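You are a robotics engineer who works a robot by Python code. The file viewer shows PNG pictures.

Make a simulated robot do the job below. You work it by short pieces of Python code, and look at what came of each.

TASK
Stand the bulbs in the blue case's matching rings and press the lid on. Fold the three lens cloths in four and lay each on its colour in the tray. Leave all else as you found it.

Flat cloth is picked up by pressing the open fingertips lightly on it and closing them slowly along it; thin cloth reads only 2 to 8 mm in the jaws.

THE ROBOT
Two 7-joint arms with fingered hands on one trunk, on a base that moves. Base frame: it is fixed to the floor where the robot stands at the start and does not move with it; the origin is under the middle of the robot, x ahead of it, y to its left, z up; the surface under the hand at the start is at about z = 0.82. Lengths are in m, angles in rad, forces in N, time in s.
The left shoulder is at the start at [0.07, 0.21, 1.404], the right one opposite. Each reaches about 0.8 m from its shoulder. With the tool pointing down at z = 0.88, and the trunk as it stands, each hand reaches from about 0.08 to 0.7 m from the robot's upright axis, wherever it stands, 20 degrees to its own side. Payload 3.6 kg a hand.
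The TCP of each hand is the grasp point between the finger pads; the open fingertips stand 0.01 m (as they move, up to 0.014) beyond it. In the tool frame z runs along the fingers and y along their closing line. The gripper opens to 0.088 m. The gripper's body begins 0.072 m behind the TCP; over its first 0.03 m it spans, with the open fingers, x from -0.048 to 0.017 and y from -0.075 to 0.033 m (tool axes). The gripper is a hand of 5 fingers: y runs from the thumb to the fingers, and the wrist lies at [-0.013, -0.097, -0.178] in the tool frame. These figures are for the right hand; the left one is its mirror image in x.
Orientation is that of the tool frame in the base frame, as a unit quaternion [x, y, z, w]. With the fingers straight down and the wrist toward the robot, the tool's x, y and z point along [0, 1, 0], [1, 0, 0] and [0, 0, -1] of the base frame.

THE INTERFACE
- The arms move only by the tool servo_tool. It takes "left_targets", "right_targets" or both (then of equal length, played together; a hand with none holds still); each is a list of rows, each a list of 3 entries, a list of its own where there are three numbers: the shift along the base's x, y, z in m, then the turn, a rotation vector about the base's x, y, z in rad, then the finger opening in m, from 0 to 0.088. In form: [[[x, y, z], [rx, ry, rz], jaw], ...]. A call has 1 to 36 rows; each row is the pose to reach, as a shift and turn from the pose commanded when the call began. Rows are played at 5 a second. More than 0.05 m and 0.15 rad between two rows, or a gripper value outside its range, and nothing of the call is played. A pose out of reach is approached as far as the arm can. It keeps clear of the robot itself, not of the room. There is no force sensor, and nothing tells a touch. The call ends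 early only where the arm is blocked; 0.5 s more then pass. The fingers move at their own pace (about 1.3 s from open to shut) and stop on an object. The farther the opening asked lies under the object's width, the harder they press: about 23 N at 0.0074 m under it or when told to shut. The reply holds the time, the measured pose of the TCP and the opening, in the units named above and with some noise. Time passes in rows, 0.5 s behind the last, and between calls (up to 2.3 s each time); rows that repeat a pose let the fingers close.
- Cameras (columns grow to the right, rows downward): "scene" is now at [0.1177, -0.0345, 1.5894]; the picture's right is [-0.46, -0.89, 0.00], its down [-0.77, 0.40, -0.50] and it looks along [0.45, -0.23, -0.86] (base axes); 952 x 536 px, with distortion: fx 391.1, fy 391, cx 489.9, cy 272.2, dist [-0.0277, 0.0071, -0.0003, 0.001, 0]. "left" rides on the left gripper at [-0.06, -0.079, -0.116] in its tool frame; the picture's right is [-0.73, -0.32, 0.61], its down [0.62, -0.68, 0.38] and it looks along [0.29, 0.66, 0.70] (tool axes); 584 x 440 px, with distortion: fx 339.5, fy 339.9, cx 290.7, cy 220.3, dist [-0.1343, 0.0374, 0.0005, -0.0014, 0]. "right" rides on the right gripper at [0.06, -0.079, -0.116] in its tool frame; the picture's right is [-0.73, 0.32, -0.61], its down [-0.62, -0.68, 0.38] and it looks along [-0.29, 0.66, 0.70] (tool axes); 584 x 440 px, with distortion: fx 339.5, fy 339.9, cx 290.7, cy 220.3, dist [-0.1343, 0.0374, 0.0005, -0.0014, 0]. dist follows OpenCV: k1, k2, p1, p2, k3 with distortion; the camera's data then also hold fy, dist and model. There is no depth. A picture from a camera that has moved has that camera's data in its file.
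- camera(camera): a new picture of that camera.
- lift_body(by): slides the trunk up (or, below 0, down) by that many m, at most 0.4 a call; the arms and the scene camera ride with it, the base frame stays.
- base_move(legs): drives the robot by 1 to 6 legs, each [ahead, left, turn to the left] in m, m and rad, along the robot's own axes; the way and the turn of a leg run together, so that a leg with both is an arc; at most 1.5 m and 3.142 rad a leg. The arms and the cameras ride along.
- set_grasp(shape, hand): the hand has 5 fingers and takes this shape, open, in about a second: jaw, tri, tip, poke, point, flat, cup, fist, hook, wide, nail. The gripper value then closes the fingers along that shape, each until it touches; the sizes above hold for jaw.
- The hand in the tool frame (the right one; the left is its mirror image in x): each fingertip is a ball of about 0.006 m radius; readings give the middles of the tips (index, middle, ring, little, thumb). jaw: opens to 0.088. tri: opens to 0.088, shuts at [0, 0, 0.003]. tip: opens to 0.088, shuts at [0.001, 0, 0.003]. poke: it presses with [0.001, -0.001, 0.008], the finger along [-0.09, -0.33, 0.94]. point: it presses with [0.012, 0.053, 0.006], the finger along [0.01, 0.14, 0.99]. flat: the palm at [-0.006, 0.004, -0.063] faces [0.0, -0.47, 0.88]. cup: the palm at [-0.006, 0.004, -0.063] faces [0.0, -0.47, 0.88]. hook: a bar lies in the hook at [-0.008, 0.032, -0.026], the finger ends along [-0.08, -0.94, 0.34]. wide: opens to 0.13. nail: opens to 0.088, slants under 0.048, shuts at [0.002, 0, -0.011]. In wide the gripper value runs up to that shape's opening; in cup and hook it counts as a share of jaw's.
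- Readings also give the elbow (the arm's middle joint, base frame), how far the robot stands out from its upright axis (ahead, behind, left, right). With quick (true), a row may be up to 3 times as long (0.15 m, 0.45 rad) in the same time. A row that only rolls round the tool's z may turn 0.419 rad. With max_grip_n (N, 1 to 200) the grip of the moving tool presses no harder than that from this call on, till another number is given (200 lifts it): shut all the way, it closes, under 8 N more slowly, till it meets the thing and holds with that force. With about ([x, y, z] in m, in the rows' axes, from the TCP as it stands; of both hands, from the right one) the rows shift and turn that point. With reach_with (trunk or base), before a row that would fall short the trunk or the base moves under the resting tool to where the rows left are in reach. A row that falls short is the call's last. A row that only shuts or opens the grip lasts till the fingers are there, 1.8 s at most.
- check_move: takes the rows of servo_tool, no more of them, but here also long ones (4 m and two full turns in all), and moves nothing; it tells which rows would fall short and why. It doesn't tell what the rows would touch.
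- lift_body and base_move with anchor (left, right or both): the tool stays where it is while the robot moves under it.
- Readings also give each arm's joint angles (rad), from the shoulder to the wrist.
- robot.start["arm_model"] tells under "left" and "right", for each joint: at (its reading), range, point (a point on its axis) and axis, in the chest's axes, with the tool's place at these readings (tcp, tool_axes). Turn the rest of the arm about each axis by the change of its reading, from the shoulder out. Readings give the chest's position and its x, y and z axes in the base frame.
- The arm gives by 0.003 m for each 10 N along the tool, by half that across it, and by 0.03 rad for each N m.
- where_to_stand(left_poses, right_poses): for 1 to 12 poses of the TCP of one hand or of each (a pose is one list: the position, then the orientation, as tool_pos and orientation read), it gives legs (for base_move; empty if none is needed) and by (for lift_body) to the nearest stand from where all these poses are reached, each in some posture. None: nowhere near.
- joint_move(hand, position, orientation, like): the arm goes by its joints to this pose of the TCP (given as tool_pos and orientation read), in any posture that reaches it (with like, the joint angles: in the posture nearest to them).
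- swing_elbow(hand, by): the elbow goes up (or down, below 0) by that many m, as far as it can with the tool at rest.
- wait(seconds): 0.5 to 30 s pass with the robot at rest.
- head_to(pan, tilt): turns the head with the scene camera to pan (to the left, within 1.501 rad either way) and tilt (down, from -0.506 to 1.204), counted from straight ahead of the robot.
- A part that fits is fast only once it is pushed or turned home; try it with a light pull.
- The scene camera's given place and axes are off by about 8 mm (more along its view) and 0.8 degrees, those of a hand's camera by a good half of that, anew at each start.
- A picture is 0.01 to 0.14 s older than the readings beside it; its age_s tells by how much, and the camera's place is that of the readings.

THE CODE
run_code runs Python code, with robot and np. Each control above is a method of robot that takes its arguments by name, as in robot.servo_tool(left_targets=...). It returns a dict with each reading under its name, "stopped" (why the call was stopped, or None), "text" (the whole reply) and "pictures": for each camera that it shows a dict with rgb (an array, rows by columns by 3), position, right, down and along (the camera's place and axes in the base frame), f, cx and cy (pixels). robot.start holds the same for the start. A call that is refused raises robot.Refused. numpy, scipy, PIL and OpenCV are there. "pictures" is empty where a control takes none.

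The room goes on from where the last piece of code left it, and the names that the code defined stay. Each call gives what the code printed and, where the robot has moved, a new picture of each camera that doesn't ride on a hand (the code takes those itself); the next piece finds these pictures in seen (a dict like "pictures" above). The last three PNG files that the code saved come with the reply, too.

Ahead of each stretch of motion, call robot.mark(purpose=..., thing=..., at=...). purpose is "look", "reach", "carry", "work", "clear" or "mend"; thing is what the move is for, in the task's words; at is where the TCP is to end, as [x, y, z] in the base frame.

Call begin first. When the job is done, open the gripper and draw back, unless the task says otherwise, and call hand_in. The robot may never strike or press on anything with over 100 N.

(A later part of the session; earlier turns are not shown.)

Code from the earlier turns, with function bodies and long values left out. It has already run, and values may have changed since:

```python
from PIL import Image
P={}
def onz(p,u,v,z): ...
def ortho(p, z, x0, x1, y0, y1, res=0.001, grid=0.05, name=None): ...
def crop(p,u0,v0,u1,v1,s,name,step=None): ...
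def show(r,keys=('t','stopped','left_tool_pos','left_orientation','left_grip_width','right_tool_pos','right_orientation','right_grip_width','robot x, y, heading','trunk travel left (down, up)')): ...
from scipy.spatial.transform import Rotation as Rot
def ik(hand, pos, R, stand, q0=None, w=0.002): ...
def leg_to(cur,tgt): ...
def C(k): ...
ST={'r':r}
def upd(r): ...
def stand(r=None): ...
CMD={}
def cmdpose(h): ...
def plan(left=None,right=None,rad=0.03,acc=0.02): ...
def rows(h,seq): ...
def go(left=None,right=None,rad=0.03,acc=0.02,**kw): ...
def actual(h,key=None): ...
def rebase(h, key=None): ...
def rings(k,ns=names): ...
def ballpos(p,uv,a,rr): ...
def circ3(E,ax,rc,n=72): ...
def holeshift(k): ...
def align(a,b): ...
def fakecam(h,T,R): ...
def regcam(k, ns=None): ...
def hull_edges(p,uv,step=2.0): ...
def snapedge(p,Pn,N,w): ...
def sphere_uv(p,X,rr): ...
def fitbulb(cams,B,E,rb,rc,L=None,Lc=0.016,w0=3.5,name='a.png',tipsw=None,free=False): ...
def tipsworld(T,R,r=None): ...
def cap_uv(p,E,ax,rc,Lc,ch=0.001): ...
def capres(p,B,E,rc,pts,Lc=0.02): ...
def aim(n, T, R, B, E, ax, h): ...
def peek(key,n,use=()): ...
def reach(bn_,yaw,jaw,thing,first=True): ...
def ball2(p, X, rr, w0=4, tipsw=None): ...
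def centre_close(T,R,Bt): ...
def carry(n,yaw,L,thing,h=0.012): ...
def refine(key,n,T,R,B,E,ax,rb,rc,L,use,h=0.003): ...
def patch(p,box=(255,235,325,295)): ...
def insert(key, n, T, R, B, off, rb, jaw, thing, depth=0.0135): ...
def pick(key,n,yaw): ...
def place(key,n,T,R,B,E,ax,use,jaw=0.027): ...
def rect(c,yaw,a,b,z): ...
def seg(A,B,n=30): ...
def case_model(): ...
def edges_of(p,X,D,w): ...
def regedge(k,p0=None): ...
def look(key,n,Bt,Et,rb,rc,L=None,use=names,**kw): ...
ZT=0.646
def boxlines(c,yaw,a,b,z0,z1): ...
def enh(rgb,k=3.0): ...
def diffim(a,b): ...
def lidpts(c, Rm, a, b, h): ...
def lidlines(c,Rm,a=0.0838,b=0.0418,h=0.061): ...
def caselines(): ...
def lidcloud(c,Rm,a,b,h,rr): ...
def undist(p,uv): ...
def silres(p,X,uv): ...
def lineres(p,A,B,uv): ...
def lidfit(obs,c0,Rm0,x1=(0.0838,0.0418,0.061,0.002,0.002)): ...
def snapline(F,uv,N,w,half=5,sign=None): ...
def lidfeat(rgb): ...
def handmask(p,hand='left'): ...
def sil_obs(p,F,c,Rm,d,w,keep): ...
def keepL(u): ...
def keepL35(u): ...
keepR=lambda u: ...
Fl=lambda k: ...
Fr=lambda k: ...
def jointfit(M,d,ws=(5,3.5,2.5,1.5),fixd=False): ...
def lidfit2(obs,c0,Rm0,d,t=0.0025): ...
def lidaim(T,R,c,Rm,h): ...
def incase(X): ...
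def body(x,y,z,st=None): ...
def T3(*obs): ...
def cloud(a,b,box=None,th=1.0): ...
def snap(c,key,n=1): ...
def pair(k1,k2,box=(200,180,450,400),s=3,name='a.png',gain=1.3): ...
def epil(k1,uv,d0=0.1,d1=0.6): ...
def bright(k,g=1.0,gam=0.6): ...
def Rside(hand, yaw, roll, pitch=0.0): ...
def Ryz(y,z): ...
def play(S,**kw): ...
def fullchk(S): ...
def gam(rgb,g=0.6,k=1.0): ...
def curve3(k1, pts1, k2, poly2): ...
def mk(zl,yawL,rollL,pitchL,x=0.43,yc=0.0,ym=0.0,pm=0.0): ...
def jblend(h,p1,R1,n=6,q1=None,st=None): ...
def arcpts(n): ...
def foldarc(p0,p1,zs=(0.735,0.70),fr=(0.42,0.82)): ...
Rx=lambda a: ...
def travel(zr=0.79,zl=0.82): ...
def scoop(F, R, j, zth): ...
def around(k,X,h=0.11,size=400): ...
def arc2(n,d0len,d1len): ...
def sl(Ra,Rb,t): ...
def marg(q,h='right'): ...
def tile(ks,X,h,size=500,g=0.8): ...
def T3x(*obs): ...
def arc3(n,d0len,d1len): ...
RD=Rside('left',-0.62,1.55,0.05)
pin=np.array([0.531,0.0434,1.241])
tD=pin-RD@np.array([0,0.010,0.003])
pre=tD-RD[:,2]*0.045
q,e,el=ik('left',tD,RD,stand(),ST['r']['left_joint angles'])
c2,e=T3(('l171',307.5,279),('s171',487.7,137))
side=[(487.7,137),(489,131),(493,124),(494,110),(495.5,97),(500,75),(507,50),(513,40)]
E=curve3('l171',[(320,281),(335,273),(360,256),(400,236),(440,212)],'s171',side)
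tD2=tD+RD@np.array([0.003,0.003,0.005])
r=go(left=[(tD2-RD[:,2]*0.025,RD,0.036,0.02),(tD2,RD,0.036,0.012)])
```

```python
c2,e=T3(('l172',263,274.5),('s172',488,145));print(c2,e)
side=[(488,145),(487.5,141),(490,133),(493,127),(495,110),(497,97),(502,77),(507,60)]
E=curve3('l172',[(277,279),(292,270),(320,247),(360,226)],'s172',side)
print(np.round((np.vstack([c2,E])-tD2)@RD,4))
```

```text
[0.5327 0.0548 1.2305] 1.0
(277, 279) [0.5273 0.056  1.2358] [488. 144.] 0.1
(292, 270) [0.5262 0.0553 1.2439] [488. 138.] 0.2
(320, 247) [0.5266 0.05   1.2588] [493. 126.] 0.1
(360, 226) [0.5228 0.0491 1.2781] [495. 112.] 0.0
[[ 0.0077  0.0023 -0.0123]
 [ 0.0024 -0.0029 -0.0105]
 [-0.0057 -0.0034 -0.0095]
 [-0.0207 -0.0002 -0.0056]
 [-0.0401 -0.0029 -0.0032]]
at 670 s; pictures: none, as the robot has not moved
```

```python
tD3=tD2+RD@np.array([0.001,-0.001,0.002])
r=play({'left':[(tD3,RD,0.028),(tD3,RD,0.0)]},max_grip_n=14);show(r)
snap('left','l173');snap('scene','s173')
crop(gam(P['l173']['rgb'],0.7,1.1),200,140,460,400,3,'a.png')
crop(gam(P['s173']['rgb'],0.6,1.2),420,60,610,230,4,'b.png')
```

```text
{'t': 672.5, 'stopped': None, 'left_tool_pos': [0.5212, 0.0459, 1.2358], 'left_orientation': [0.626, 0.343, -0.614, 0.336], 'left_grip_width': 0.0048, 'right_tool_pos': [0.5203, -0.0086, 1.429], 'right_orientation': [0.692, 0.653, 0.308, -0.008], 'right_grip_width': 0.0001, 'robot x, y, heading': [0.0252, 0.1354, -0.063], 'trunk travel left (down, up)': [-0.857, 0.083]}
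at 673 s; pictures: scene, a.png, b.png
```

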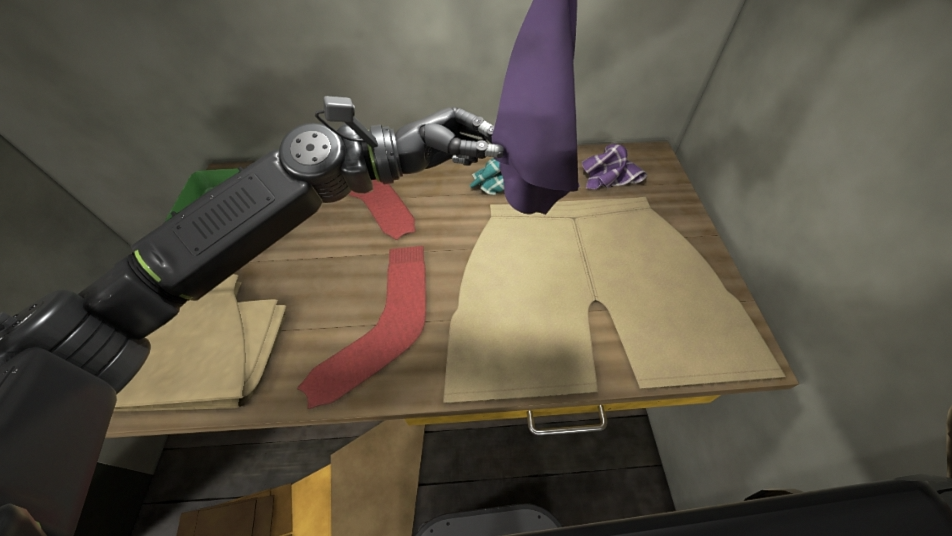

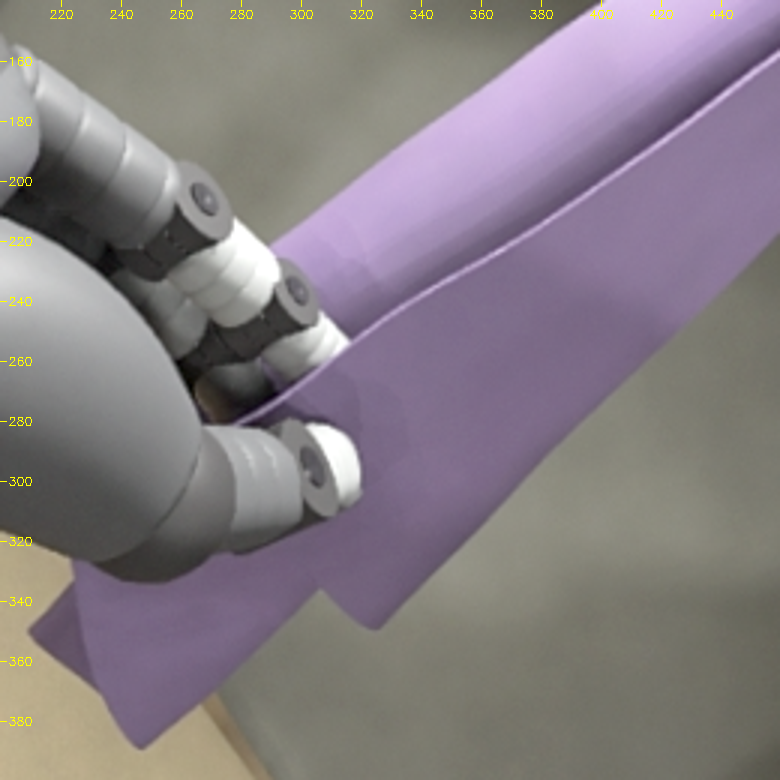

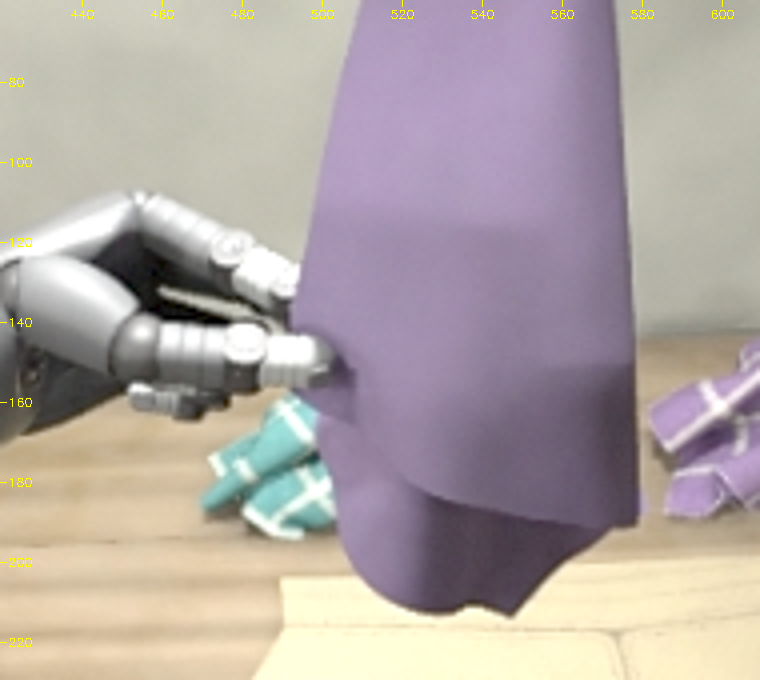

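```python
for k in sorted([k for k in P if k[0]=='s' and k[1:].isdigit()],key=lambda k:int(k[1:])):
    r=P[k].get('r',{})
    if 'left_tool_pos' not in r: continue
    d=np.linalg.norm(np.array(r['left_tool_pos'])-r['right_tool_pos'])
    if 0.17<d<0.23 and abs(r['left_tool_pos'][2]-r['right_tool_pos'][2])<0.02:
        Rl=Rot.from_quat(r['left_orientation']).as_matrix();Rr=Rot.from_quat(r['right_orientation']).as_matrix()
        print(k,r['t'],np.round(r['robot x, y, heading'],2),round(r['chest position'][2],2),np.round(r['left_tool_pos'],3),np.round(r['right_tool_pos'],3),'Ly',np.round(Rl[:,1],2),'Lz',np.round(Rl[:,2],2),'Ry',np.round(Rr[:,1],2),'Rz',np.round(Rr[:,2],2),r['left_grip_width'],r['right_grip_width'])
```

```text
s39 154.6 [-0.86  0.27  0.9 ] 1.1 [-0.437  0.686  0.713] [-0.309  0.56   0.703] Ly [0.02 1.   0.  ] Lz [-0.01  0.   -1.  ] Ry [-0.18  0.77  0.61] Rz [-0.13  0.59 -0.79] 0.0813 0.0877
s64 249.0 [ 0.03  0.13 -0.08] 1.32 [0.461 0.191 1.139] [ 0.446 -0.006  1.14 ] Ly [ 1.   -0.09  0.  ] Lz [-0.03 -0.3  -0.95] Ry [-0.08  0.98  0.21] Rz [-0.02  0.21 -0.98] 0.0 0.0
s65 258.9 [-0.68  0.3   1.56] 1.11 [-0.776  0.738  0.932] [-0.58   0.734  0.931] Ly [0.02 1.   0.01] Lz [ 0.3   0.   -0.95] Ry [-0.97 -0.15  0.21] Rz [-0.21 -0.03 -0.98] 0.0 0.0
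s66 263.8 [-0.68  0.3   1.56] 1.11 [-0.799  0.69   0.735] [-0.6    0.691  0.734] Ly [0.02 1.   0.01] Lz [ 0.3   0.   -0.95] Ry [-0.97 -0.15  0.21] Rz [-0.21 -0.03 -0.98] 0.0 0.0
s67 266.8 [-0.68  0.3   1.56] 1.11 [-0.824  0.824  0.661] [-0.626  0.85   0.663] Ly [ 0.07  0.94 -0.33] Lz [ 0.29 -0.33 -0.9 ] Ry [-0.96 -0.19  0.22] Rz [-0.21 -0.04 -0.98] 0.0 0.0
s103 408.8 [ 0.02  0.14 -0.08] 1.32 [0.476 0.198 1.15 ] [ 0.46  -0.     1.148] Ly [-0.16 -0.97  0.16] Lz [-0.03 -0.16 -0.99] Ry [ 1.   -0.08 -0.  ] Rz [ 0.04  0.56 -0.83] 0.0001 0.0001
s104 417.9 [-0.67  0.32  1.57] 1.09 [-0.763  0.772  0.916] [-0.566  0.771  0.914] Ly [ 0.98 -0.09  0.16] Lz [ 0.16 -0.02 -0.99] Ry [ 0.01  1.   -0.  ] Rz [-0.56  0.   -0.83] 0.0001 0.0001
s105 422.9 [-0.67  0.32  1.57] 1.09 [-0.798  0.696  0.73 ] [-0.601  0.695  0.721] Ly [ 0.98 -0.09  0.16] Lz [ 0.16 -0.02 -0.99] Ry [ 0.01  1.   -0.  ] Rz [-0.64  0.01 -0.76] 0.0001 0.0001
s106 425.6 [-0.67  0.32  1.57] 1.09 [-0.795  0.859  0.662] [-0.594  0.853  0.666] Ly [ 0.96 -0.18  0.2 ] Lz [ 0.2  -0.04 -0.98] Ry [-0.1   0.96 -0.25] Rz [-0.52 -0.26 -0.81] 0.0001 0.0001
s130 501.6 [-0.45  0.35  1.55] 0.96 [-0.494  0.826  0.829] [-0.305  0.822  0.831] Ly [0.03 0.94 0.33] Lz [ 0.27  0.31 -0.91] Ry [-0.09  0.94  0.34] Rz [-0.14  0.33 -0.94] 0.0044 0.0073
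s131 504.8 [-0.45  0.35  1.55] 0.96 [-0.494  0.91   0.74 ] [-0.299  0.908  0.744] Ly [0.22 0.96 0.15] Lz [-0.02  0.16 -0.99] Ry [-0.32  0.94  0.14] Rz [ 0.28  0.23 -0.93] 0.0043 0.0071
s132 506.9 [-0.45  0.35  1.55] 0.96 [-0.495  0.985  0.704] [-0.291  0.984  0.716] Ly [0.22 0.97 0.1 ] Lz [-0.03  0.11 -0.99] Ry [-0.25  0.96  0.1 ] Rz [ 0.21  0.15 -0.96] 0.0043 0.0071
s136 527.3 [-0.45  0.35  1.55] 0.97 [-0.515  0.904  0.716] [-0.329  0.9    0.726] Ly [-0.01  0.9   0.43] Lz [ 0.16  0.43 -0.89] Ry [-0.    0.9   0.43] Rz [-0.17  0.42 -0.89] 0.0312 0.0311
at 673 s; pictures: none, as the robot has not moved
```

```python
hd=stand()[2]
pl0=cmdpose('left')[0].copy();pr0=cmdpose('right')[0].copy()
pl=body(0.48,0.099,1.18);pr=body(0.48,-0.099,1.18)
n=8
Lp,Rp=arc3(n,0.196,0.198)
RL1=Rside('left',hd-0.05,0.25,0.15);RR1=Rside('right',hd+0.05,0.35,0.15)
ts=np.linspace(0,1,n+1)[1:]
Ls=[sl(cmdpose('left')[1],RL1,t) for t in ts];Rs=[sl(cmdpose('right')[1],RR1,t) for t in ts]
S=plan(left=[(a,c,0.0,0.04) for a,c in zip(Lp,Ls)],right=[(b,d,0.0,0.04) for b,d in zip(Rp,Rs)])
print(len(S['left']))
r=robot.check_move(left_targets=rows('left',S['left']),right_targets=rows('right',S['right']));print(r['text'][:200])
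if r['text'].startswith('every row'):
    robot.mark(purpose='work',thing='purple lens cloth',at=pl.tolist())
    r=play(S);show(r)
    snap('right','r174');snap('left','l174');snap('scene','s174')
    Image.fromarray(np.hstack([gam(P['l174']['rgb'],0.8,1.0),gam(P['r174']['rgb'],0.8,1.0)])).save('a.png')
```

```text
14
every row is in reach
left fingertips at the last pose, as now bent (base frame): [[0.509, 0.199, 1.178], [0.507, 0.212, 1.175], [0.501, 0.24, 1.227], [0.501, 0.25, 1.228], [0.504, 0.205, 1.177]]
righ
{'t': 678.2, 'stopped': None, 'left_tool_pos': [0.5092, 0.2055, 1.1799], 'left_orientation': [0.732, 0.666, -0.042, 0.138], 'left_grip_width': 0.0, 'right_tool_pos': [0.4977, 0.0086, 1.1787], 'right_orientation': [0.708, 0.682, 0.173, -0.068], 'right_grip_width': 0.0001, 'robot x, y, heading': [0.0252, 0.1354, -0.063], 'trunk travel left (down, up)': [-0.857, 0.083]}
at 679 s; pictures: scene, a.png
```

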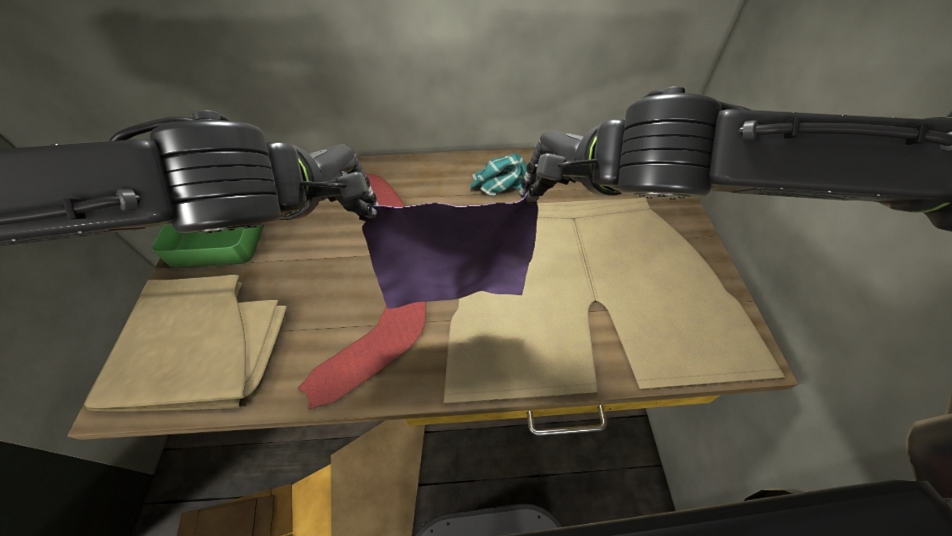

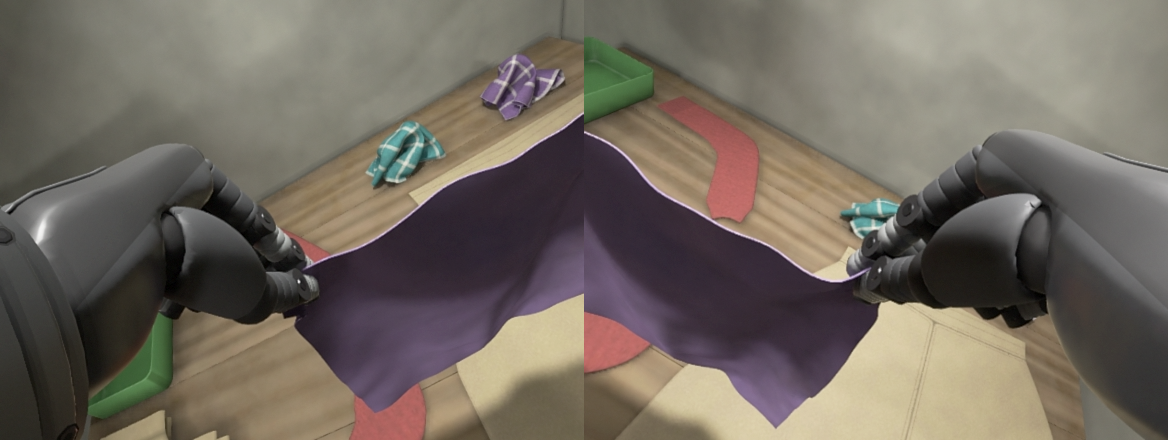

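```python
print(ST['r']['stands out'],ST['r']['left_elbow'],ST['r']['right_elbow'])
for k in ('s64','s103','s104'): print(k,P[k]['r']['stands out'],P[k]['r']['left_elbow'],P[k]['r']['right_elbow'])
cur=stand()[:3]
A=(-0.46,0.12,0.5);B=(-0.50,0.35,1.56)
print(cur,leg_to(cur,A),leg_to(A,B))
print(T3(('s174',386,307),('l174',378,413)),T3(('s174',522,294),('r174',192,428)))
for k in sorted([k for k in P if k[0]=='s' and k[1:].isdigit()],key=lambda k:int(k[1:]))[-40:]:
    r=P[k].get('r',{})
    print(k,np.round(r['robot x, y, heading'],2),round(r['chest position'][2],2),r['head pan, tilt'],r['stands out'])
```

```text
[0.512, 0.267, 0.504, 0.511] [0.3279, 0.5538, 1.3664] [0.2642, -0.3269, 1.334]
s64 [0.518, 0.267, 0.512, 0.502] [0.3177, 0.5522, 1.3121] [0.2647, -0.319, 1.3978]
s103 [0.525, 0.267, 0.501, 0.53] [0.3253, 0.537, 1.2422] [0.1936, -0.3338, 1.2084]
s104 [0.525, 0.267, 0.501, 0.529] [-1.0954, 0.6003, 1.0076] [-0.2163, 0.5283, 0.9723]
(0.0252, 0.1354, -0.063) [-0.48336044236353876, 0.09134238310947938, 0.563] [0.1851323733577523, 0.16009063928355585, 1.06]
(array([0.5052, 0.2311, 0.9597]), np.float64(0.9)) (array([0.4767, 0.0112, 0.9824]), np.float64(0.4))
s124 [-0.45  0.35  1.55] 0.96 [-0.099, 0.948] [0.761, 0.267, 0.536, 0.395]
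s125 [-0.45  0.35  1.55] 0.96 [-0.099, 0.948] [0.606, 0.267, 0.535, 0.507]
s126 [-0.45  0.35  1.55] 0.96 [-0.099, 0.948] [0.585, 0.267, 0.536, 0.435]
s127 [-0.45  0.35  1.55] 0.96 [-0.099, 0.948] [0.585, 0.267, 0.517, 0.436]
s129 [-0.45  0.35  1.55] 0.96 [-0.099, 0.948] [0.585, 0.267, 0.478, 0.436]
s130 [-0.45  0.35  1.55] 0.96 [-0.099, 0.948] [0.513, 0.267, 0.469, 0.527]
s131 [-0.45  0.35  1.55] 0.96 [-0.099, 0.948] [0.601, 0.267, 0.418, 0.464]
s132 [-0.45  0.35  1.55] 0.96 [-0.099, 0.948] [0.679, 0.267, 0.386, 0.438]
s133 [-0.45  0.35  1.55] 0.97 [-0.099, 0.948] [0.647, 0.267, 0.515, 0.506]
s135 [-0.45  0.35  1.55] 0.97 [-0.099, 0.948] [0.693, 0.267, 0.321, 0.508]
s136 [-0.45  0.35  1.55] 0.97 [-0.099, 0.948] [0.594, 0.267, 0.443, 0.482]
s138 [-0.45  0.35  1.55] 0.97 [-0.099, 0.948] [0.648, 0.267, 0.369, 0.443]
s142 [-0.45  0.35  1.55] 0.97 [-0.099, 0.948] [0.686, 0.267, 0.366, 0.436]
s143 [-0.45  0.35  1.55] 0.96 [-0.099, 0.948] [0.719, 0.267, 0.475, 0.408]
s144 [-0.45  0.35  1.55] 0.97 [-0.099, 0.948] [0.631, 0.267, 0.474, 0.44]
s145 [-0.45  0.35  1.55] 0.97 [-0.099, 0.948] [0.743, 0.267, 0.269, 0.516]
s148 [-0.45  0.35  1.55] 1.11 [-0.099, 0.948] [0.635, 0.267, 0.38, 0.295]
s149 [-0.45  0.35  1.55] 1.11 [-0.099, 0.948] [0.68, 0.267, 0.381, 0.269]
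s151 [-0.45  0.35  1.55] 1.11 [-0.099, 0.948] [0.659, 0.267, 0.381, 0.269]
s152 [-0.45  0.35  1.55] 1.1 [-0.099, 0.948] [0.76, 0.267, 0.419, 0.42]
s153 [-0.45  0.35  1.55] 1.03 [-0.099, 0.948] [0.862, 0.267, 0.419, 0.294]
s154 [-0.45  0.35  1.55] 1.02 [-0.099, 0.948] [0.671, 0.267, 0.418, 0.491]
s155 [-0.45  0.35  1.55] 1.03 [-0.099, 0.948] [0.74, 0.267, 0.418, 0.415]
s156 [-0.45  0.35  1.55] 1.03 [-0.099, 0.948] [0.79, 0.267, 0.419, 0.334]
s157 [-0.45  0.35  1.55] 1.03 [-0.099, 0.948] [0.663, 0.267, 0.418, 0.516]
s158 [ 0.03  0.14 -0.06] 1.32 [-0.099, 0.948] [0.475, 0.267, 0.551, 0.579]
s159 [ 0.03  0.14 -0.06] 1.32 [-0.099, 0.948] [0.584, 0.267, 0.399, 0.58]
s162 [ 0.03  0.14 -0.06] 1.32 [-0.099, 0.948] [0.557, 0.267, 0.314, 0.58]
s163 [ 0.03  0.14 -0.06] 1.32 [-0.099, 0.948] [0.59, 0.267, 0.382, 0.456]
s164 [ 0.03  0.14 -0.06] 1.32 [-0.099, 0.948] [0.564, 0.267, 0.378, 0.497]
s165 [ 0.03  0.14 -0.06] 1.32 [-0.099, 0.948] [0.579, 0.267, 0.378, 0.44]
s166 [ 0.03  0.14 -0.06] 1.32 [-0.099, 0.948] [0.579, 0.267, 0.378, 0.44]
s167 [ 0.03  0.14 -0.06] 1.32 [-0.099, 0.948] [0.574, 0.267, 0.379, 0.441]
s168 [ 0.03  0.14 -0.06] 1.32 [-0.099, 0.948] [0.564, 0.267, 0.379, 0.441]
s169 [ 0.03  0.14 -0.06] 1.32 [-0.099, 0.948] [0.555, 0.267, 0.509, 0.512]
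s170 [ 0.03  0.14 -0.06] 1.32 [-0.099, 0.948] [0.551, 0.267, 0.545, 0.512]
s171 [ 0.03  0.14 -0.06] 1.32 [-0.099, 0.948] [0.592, 0.267, 0.45, 0.513]
s172 [ 0.03  0.14 -0.06] 1.32 [-0.099, 0.948] [0.57, 0.267, 0.436, 0.512]
s173 [ 0.03  0.14 -0.06] 1.32 [-0.099, 0.948] [0.568, 0.267, 0.436, 0.512]
s174 [ 0.03  0.14 -0.06] 1.32 [-0.099, 0.948] [0.512, 0.267, 0.504, 0.511]
at 679 s; pictures: none, as the robot has not moved
```

```python
Image.fromarray(P['s157']['rgb']).save('a.png')
ortho(P['s157'],ZT,-0.95,-0.05,0.55,1.25,0.001,0.05,'b.png')
Image.fromarray(P['s104']['rgb']).save('c.png')
```

```text
at 679 s; pictures: a.png, b.png, c.png
```

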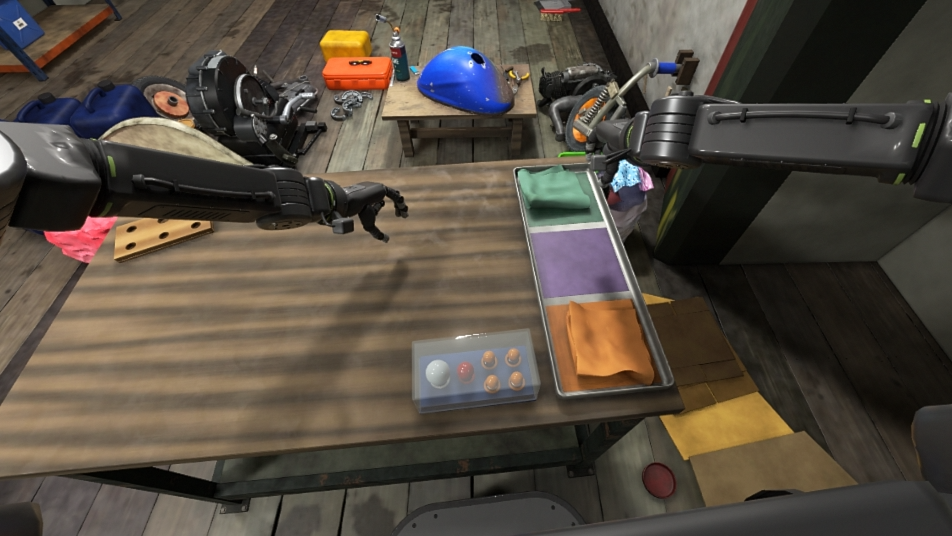

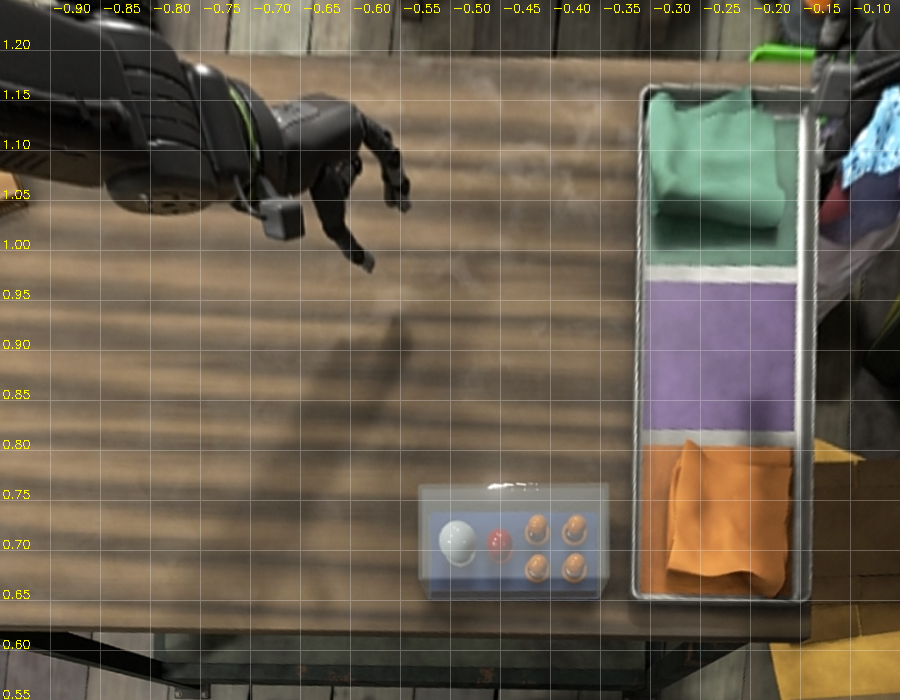

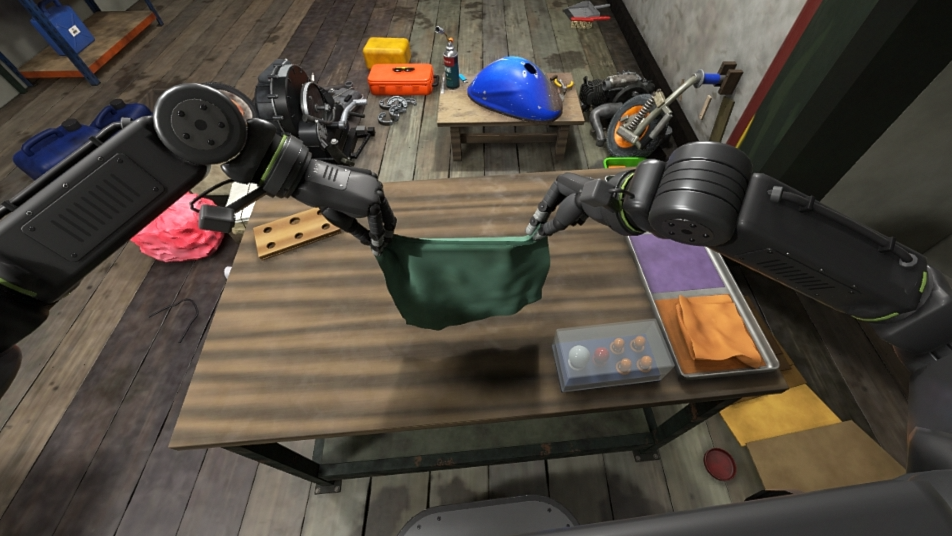

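```python
B=(-0.47,0.35,1.56)
robot.mark(purpose='carry',thing='purple lens cloth',at=[-0.37,0.83,0.94])
r=upd(robot.base_move(legs=[leg_to(cur,A),leg_to(A,B)]));CMD.clear();show(r)
if not r['stopped']:
    r=upd(robot.lift_body(by=-0.25));CMD.clear();show(r)
snap('right','r175');snap('left','l175');snap('scene','s175')
Image.fromarray(np.hstack([gam(P['l175']['rgb'],0.8,1.0),gam(P['r175']['rgb'],0.8,1.0)])).save('a.png')
```

```text
{'t': 684.8, 'stopped': None, 'left_tool_pos': [-0.5573, 0.8316, 1.1807], 'left_orientation': [0.028, 0.989, 0.069, 0.126], 'left_grip_width': 0.0, 'right_tool_pos': [-0.3588, 0.8286, 1.1806], 'right_orientation': [-0.001, 0.982, 0.07, -0.176], 'right_grip_width': 0.0001, 'robot x, y, heading': [-0.4688, 0.3508, 1.552], 'trunk travel left (down, up)': [-0.858, 0.082]}
{'t': 688.6, 'stopped': None, 'left_tool_pos': [-0.5587, 0.8313, 0.9303], 'left_orientation': [0.028, 0.989, 0.069, 0.126], 'left_grip_width': 0.0, 'right_tool_pos': [-0.3606, 0.829, 0.9307], 'right_orientation': [-0.001, 0.982, 0.07, -0.176], 'right_grip_width': 0.0001, 'robot x, y, heading': [-0.4688, 0.3508, 1.552], 'trunk travel left (down, up)': [-0.608, 0.332]}
at 689 s; pictures: scene, a.png
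```

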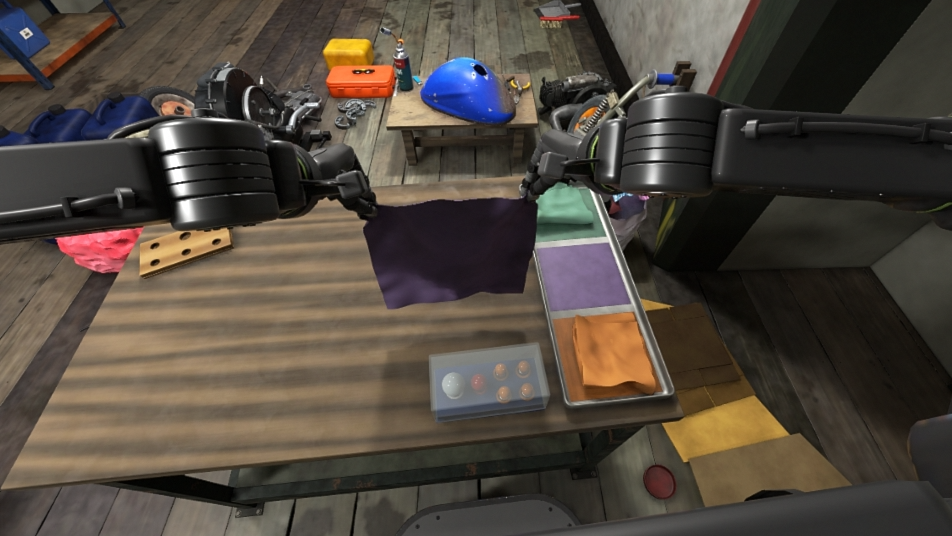

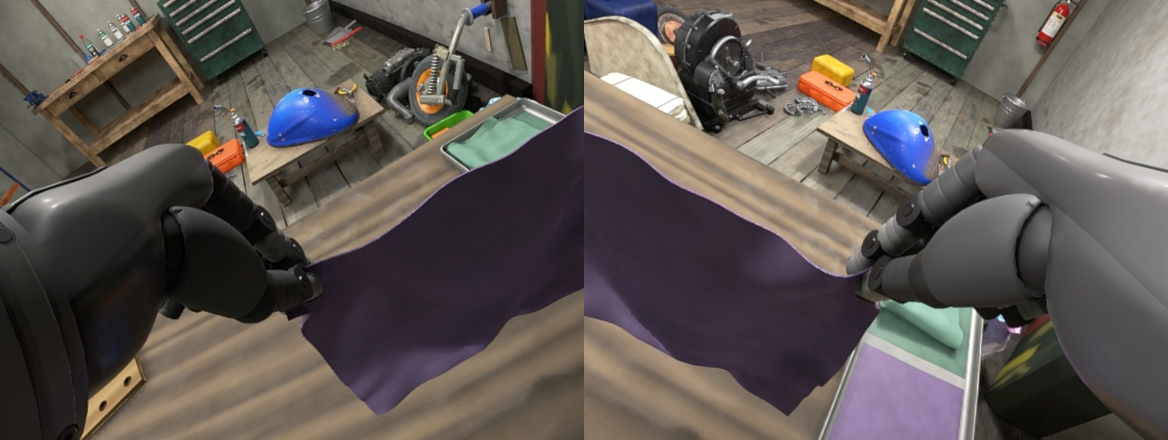

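```python
hd=np.pi/2;xc=-0.505
def two(y,z,pit,v,w=0.099,rl=0.25,rr=0.35,j=0.0,x=None,dy=0.0):
    x=xc if x is None else x
    return ((np.array([x-w,y+dy,z]),Rside('left',hd-0.05,rl,pit),j,v),(np.array([x+w,y-dy,z]),Rside('right',hd+0.05,rr,pit),j,v))
W=[two(1.0,0.905,0.3,0.03),two(0.975,0.855,0.35,0.016),two(0.885,0.785,0.35,0.018),two(0.80,0.728,0.3,0.018)]
S=plan(left=[w[0] for w in W],right=[w[1] for w in W],rad=0.02);print(len(S['left']))
r=robot.check_move(left_targets=rows('left',S['left'][:36]),right_targets=rows('right',S['right'][:36]));print(r['text'][:200])
if r['text'].startswith('every row'):
    robot.mark(purpose='work',thing='purple lens cloth',at=W[-1][1][0].tolist())
    r=play(S);show(r)
    snap('right','r176');snap('left','l176');snap('scene','s176')
    Image.fromarray(np.hstack([gam(P['l176']['rgb'],0.8,1.0),gam(P['r176']['rgb'],0.8,1.0)])).save('a.png')
    ortho(P['s176'],ZT,-0.75,-0.25,0.7,1.15,0.0006,0.05,'b.png')
```

```text
22
every row is in reach
left fingertips at the last pose, as now bent (base frame): [[-0.598, 0.803, 0.726], [-0.611, 0.793, 0.724], [-0.637, 0.783, 0.772], [-0.648, 0.781, 0.773], [-0.599, 0.796, 0.724
{'t': 694.0, 'stopped': None, 'left_tool_pos': [-0.6045, 0.8005, 0.7269], 'left_orientation': [0.007, 0.981, 0.145, 0.126], 'left_grip_width': 0.0, 'right_tool_pos': [-0.4069, 0.7991, 0.7254], 'right_orientation': [0.003, 0.974, 0.143, -0.174], 'right_grip_width': 0.0001, 'robot x, y, heading': [-0.4688, 0.3508, 1.552], 'trunk travel left (down, up)': [-0.608, 0.332]}
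at 695 s; pictures: scene, a.png, b.png
```

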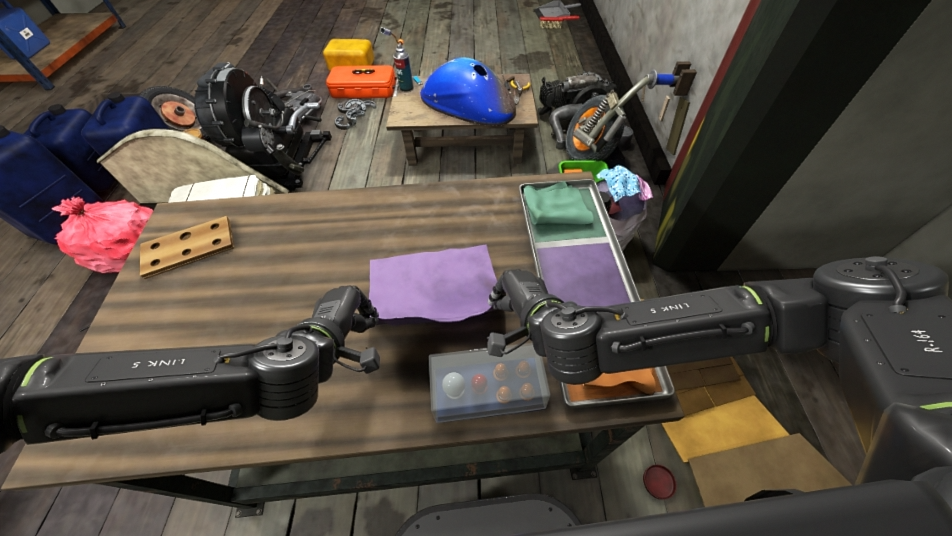

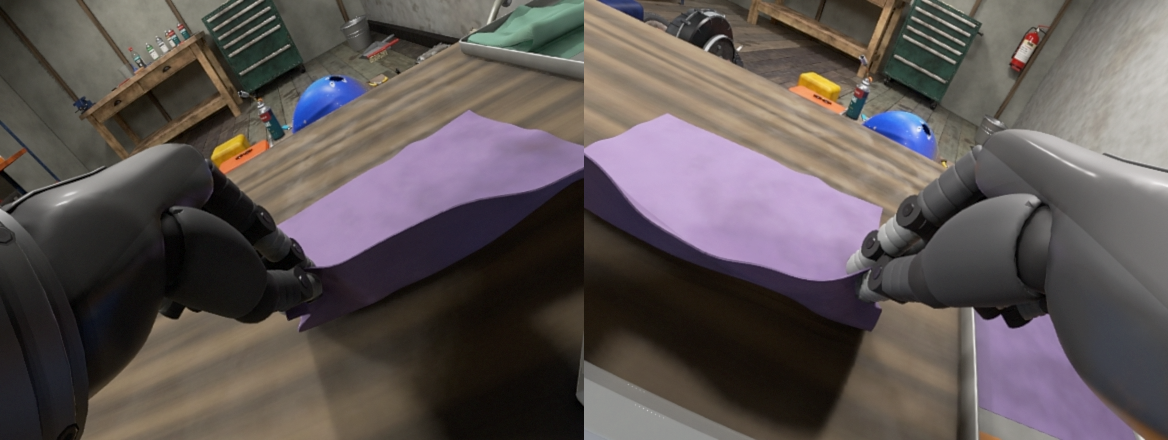

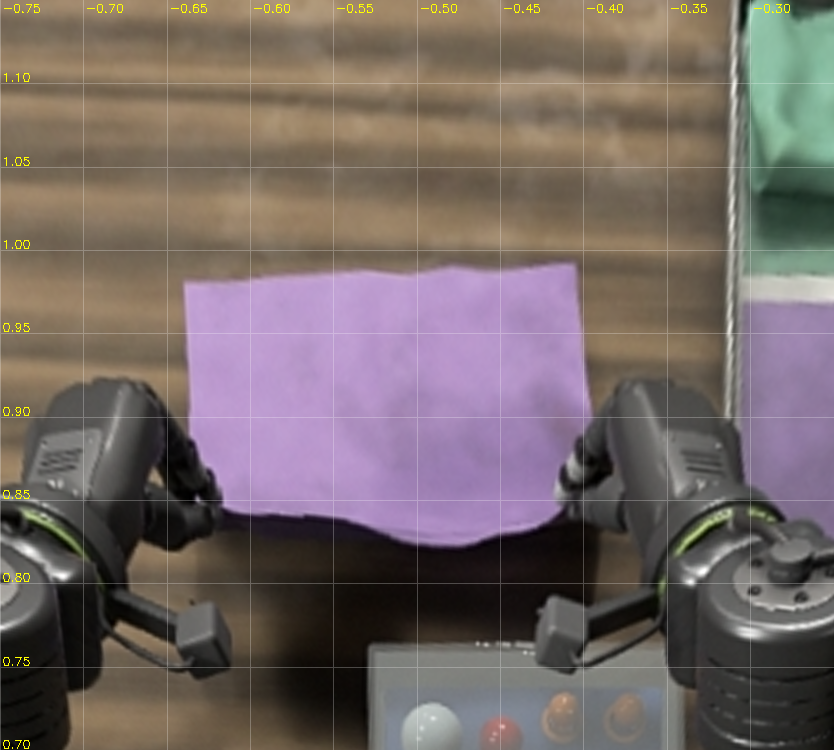

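```python
crop(P['l176'],440,90,520,150,8,'a.png');crop(P['r176'],50,90,130,150,8,'b.png');crop(P['r176'],240,180,330,340,6,'c.png')
print(onz(C('l176'),470,111,ZT+0.001),onz(C('r176'),84,114,ZT+0.001),onz(C('r176'),297,208,ZT+0.001))
print(onz(C('s176'),370,260,ZT+0.001),onz(C('s176'),486.5,245.5,ZT+0.001))
print(T3(('l176',470,111),('r176',297,208),('s176',486.5,245.5)),T3(('r176',84,114),('s176',370,260)))
```

```text
[-0.3985  0.9864  0.647 ] [-0.6303  0.9775  0.647 ] [-0.3993  0.9879  0.647 ]
[-0.6332  0.9787  0.647 ] [-0.3983  0.9842  0.647 ]
(array([-0.3993,  0.9838,  0.6486]), np.float64(0.8)) (array([-0.6338,  0.9816,  0.6441]), np.float64(0.5))
at 695 s; pictures: a.png, b.png, c.png
```

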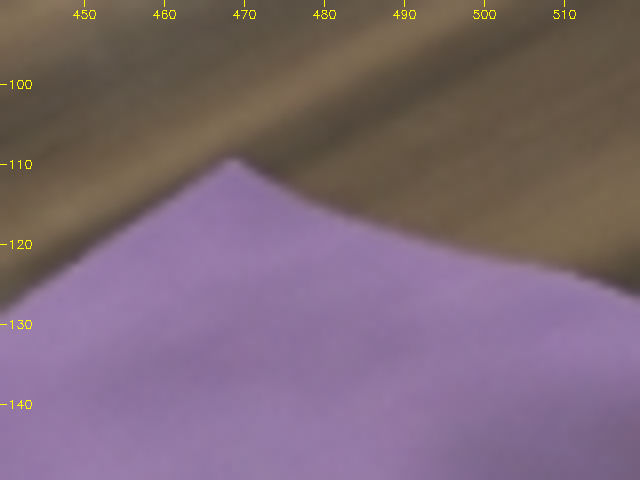

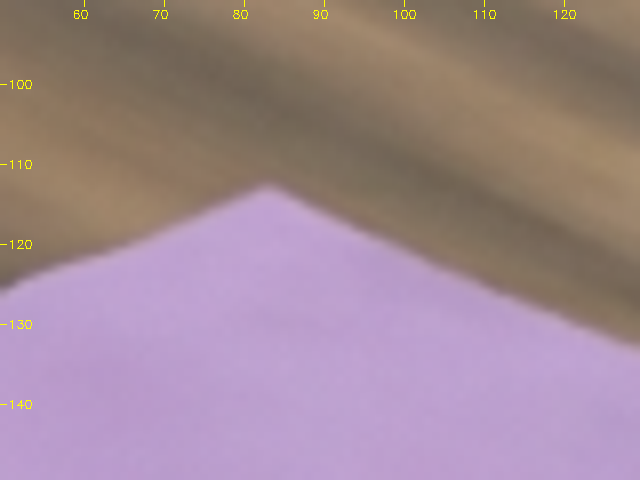

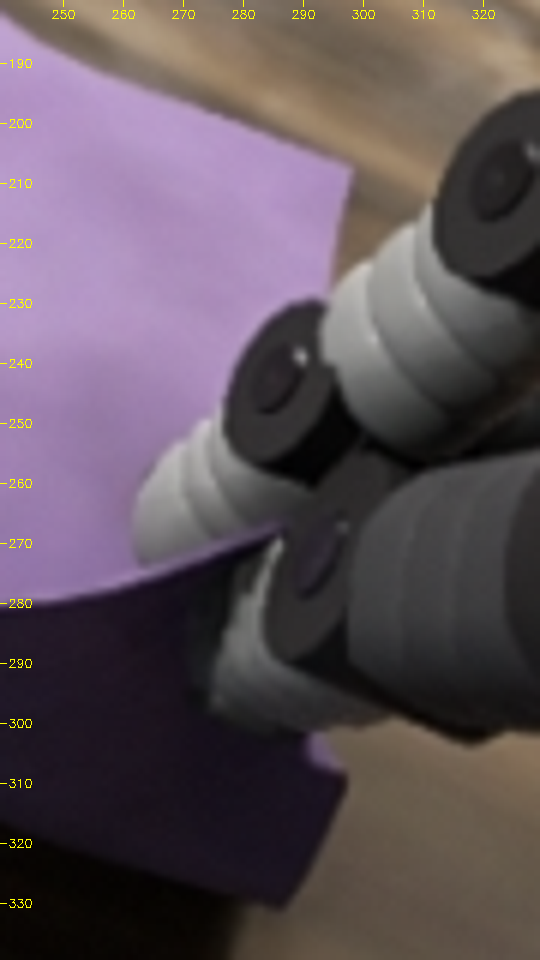

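```python
eL=np.array([-0.6155,0.961,ZT+0.018]);eR=np.array([-0.4155,0.967,ZT+0.018])
pL=cmdpose('left')[0];pR=cmdpose('right')[0]
aL=foldarc(pL,eL,(0.742,0.703));aR=foldarc(pR,eR,(0.742,0.703))
pits=(0.05,-0.2,-0.35)
S=plan(left=[(a,Rside('left',hd-0.02,0.25,p),0.0,v) for a,p,v in zip(aL,pits,(0.022,0.018,0.011))],right=[(a,Rside('right',hd+0.05,0.35,p),0.0,v) for a,p,v in zip(aR,pits,(0.022,0.018,0.011))]);print(len(S['left']))
r=robot.check_move(left_targets=rows('left',S['left'][:36]),right_targets=rows('right',S['right'][:36]));print(r['text'][:200])
if r['text'].startswith('every row'):
    robot.mark(purpose='work',thing='purple lens cloth',at=eR.tolist())
    r=play(S);show(r)
    snap('right','r177');snap('left','l177');snap('scene','s177')
    Image.fromarray(np.hstack([gam(P['l177']['rgb'],0.8,1.0),gam(P['r177']['rgb'],0.8,1.0)])).save('a.png')
    ortho(P['s177'],ZT,-0.75,-0.25,0.7,1.15,0.0006,0.05,'b.png')
```

```text
15
every row is in reach
left fingertips at the last pose, as now bent (base frame): [[-0.609, 0.962, 0.662], [-0.624, 0.954, 0.665], [-0.648, 0.978, 0.71], [-0.659, 0.978, 0.711], [-0.612, 0.955, 0.664]
{'t': 698.5, 'stopped': None, 'left_tool_pos': [-0.6154, 0.9615, 0.6639], 'left_orientation': [0.032, 0.977, -0.174, 0.122], 'left_grip_width': 0.0, 'right_tool_pos': [-0.4153, 0.9659, 0.6621], 'right_orientation': [-0.055, 0.969, -0.175, -0.168], 'right_grip_width': 0.0001, 'robot x, y, heading': [-0.4688, 0.3508, 1.552], 'trunk travel left (down, up)': [-0.608, 0.332]}
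at 698 s; pictures: scene, a.png, b.png
```

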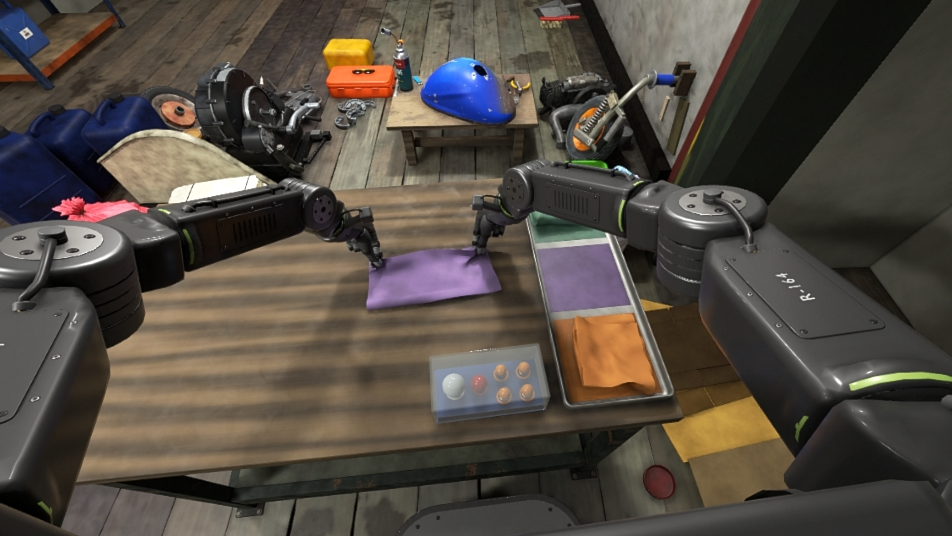

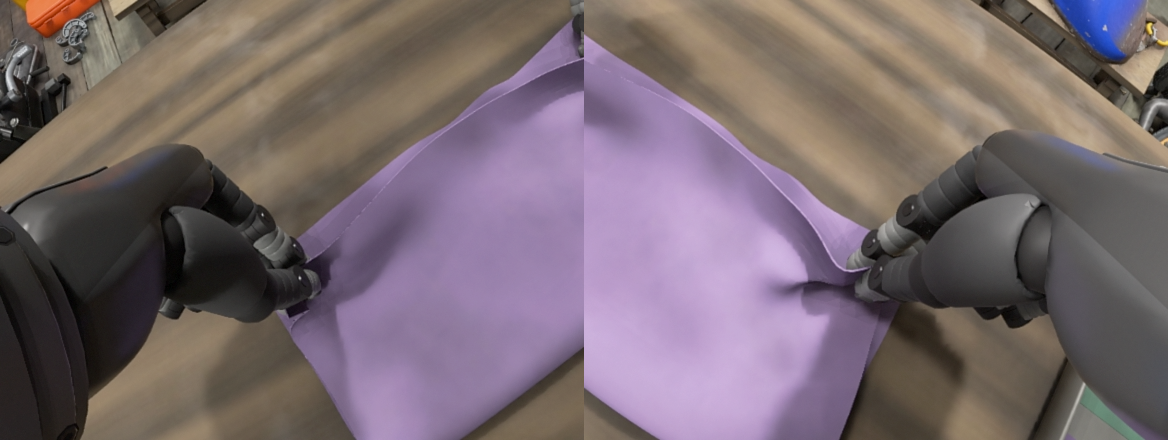

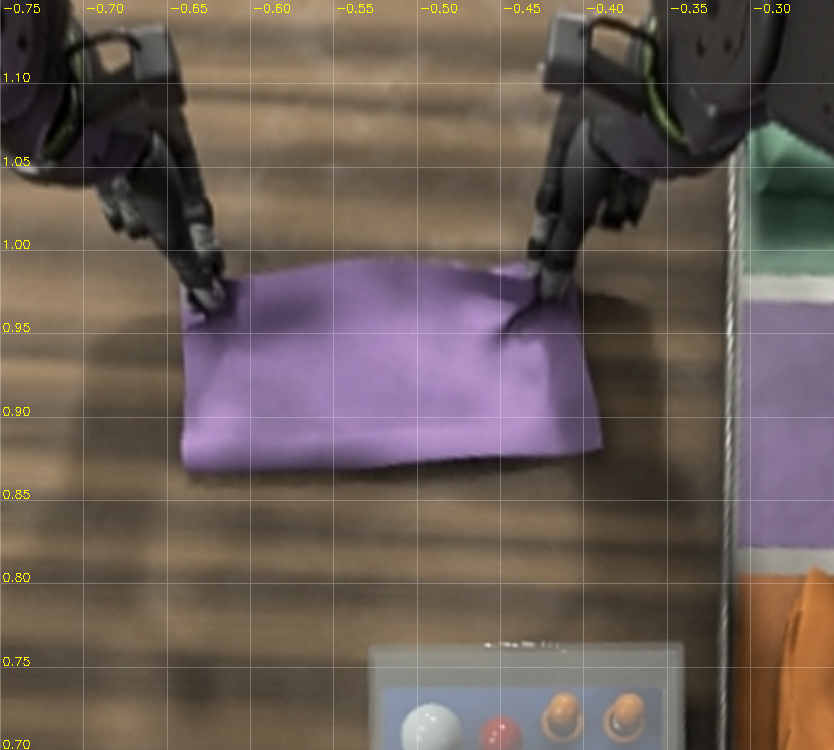

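```python
RLc=cmdpose('left')[1];RRc=cmdpose('right')[1]
RG=Rside('left',1.55,0.35,0.07)
robot.mark(purpose='clear',thing='purple lens cloth',at=[-0.40,0.93,0.78])
play({'left':[(eL,RLc,0.012),(eL+[0,0.002,0.001],RLc,0.022),(eL+[0,0.004,0.002],RLc,0.026)],'right':[(eR,RRc,0.012),(eR+[0,0.002,0.001],RRc,0.022),(eR+[0,0.004,0.002],RRc,0.026)]})
r=go(left=[(eL+[-0.004,0.035,0.004],RLc,0.028,0.012),(eL+[-0.004,0.04,0.045],sl(RLc,RG,0.4),0.035,0.02),(np.array([-0.612,0.885,0.715]),RG,0.042,0.03)],
     right=[(eR+[0.004,0.035,0.004],RRc,0.028,0.012),(eR+[0.004,0.04,0.05],Rside('right',hd+0.05,0.4,-0.15),0.035,0.02),(np.array([-0.39,0.90,0.79]),Rside('right',hd+0.05,0.7,0.0),0.06,0.03)],rad=0.02);show(r)
snap('right','r178');snap('left','l178');snap('scene','s178')
Image.fromarray(np.hstack([gam(P['l178']['rgb'],0.8,1.0),gam(P['r178']['rgb'],0.8,1.0)])).save('a.png')
ortho(P['s178'],ZT,-0.75,-0.25,0.7,1.15,0.0006,0.05,'b.png');
```

```text
{'t': 704.6, 'stopped': None, 'left_tool_pos': [-0.6119, 0.8856, 0.715], 'left_orientation': [0.005, 0.984, 0.032, 0.176], 'left_grip_width': 0.0411, 'right_tool_pos': [-0.3898, 0.9006, 0.789], 'right_orientation': [-0.023, 0.939, -0.008, -0.342], 'right_grip_width': 0.0572, 'robot x, y, heading': [-0.4688, 0.3508, 1.552], 'trunk travel left (down, up)': [-0.608, 0.332]}
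at 705 s; pictures: scene, a.png, b.png
```

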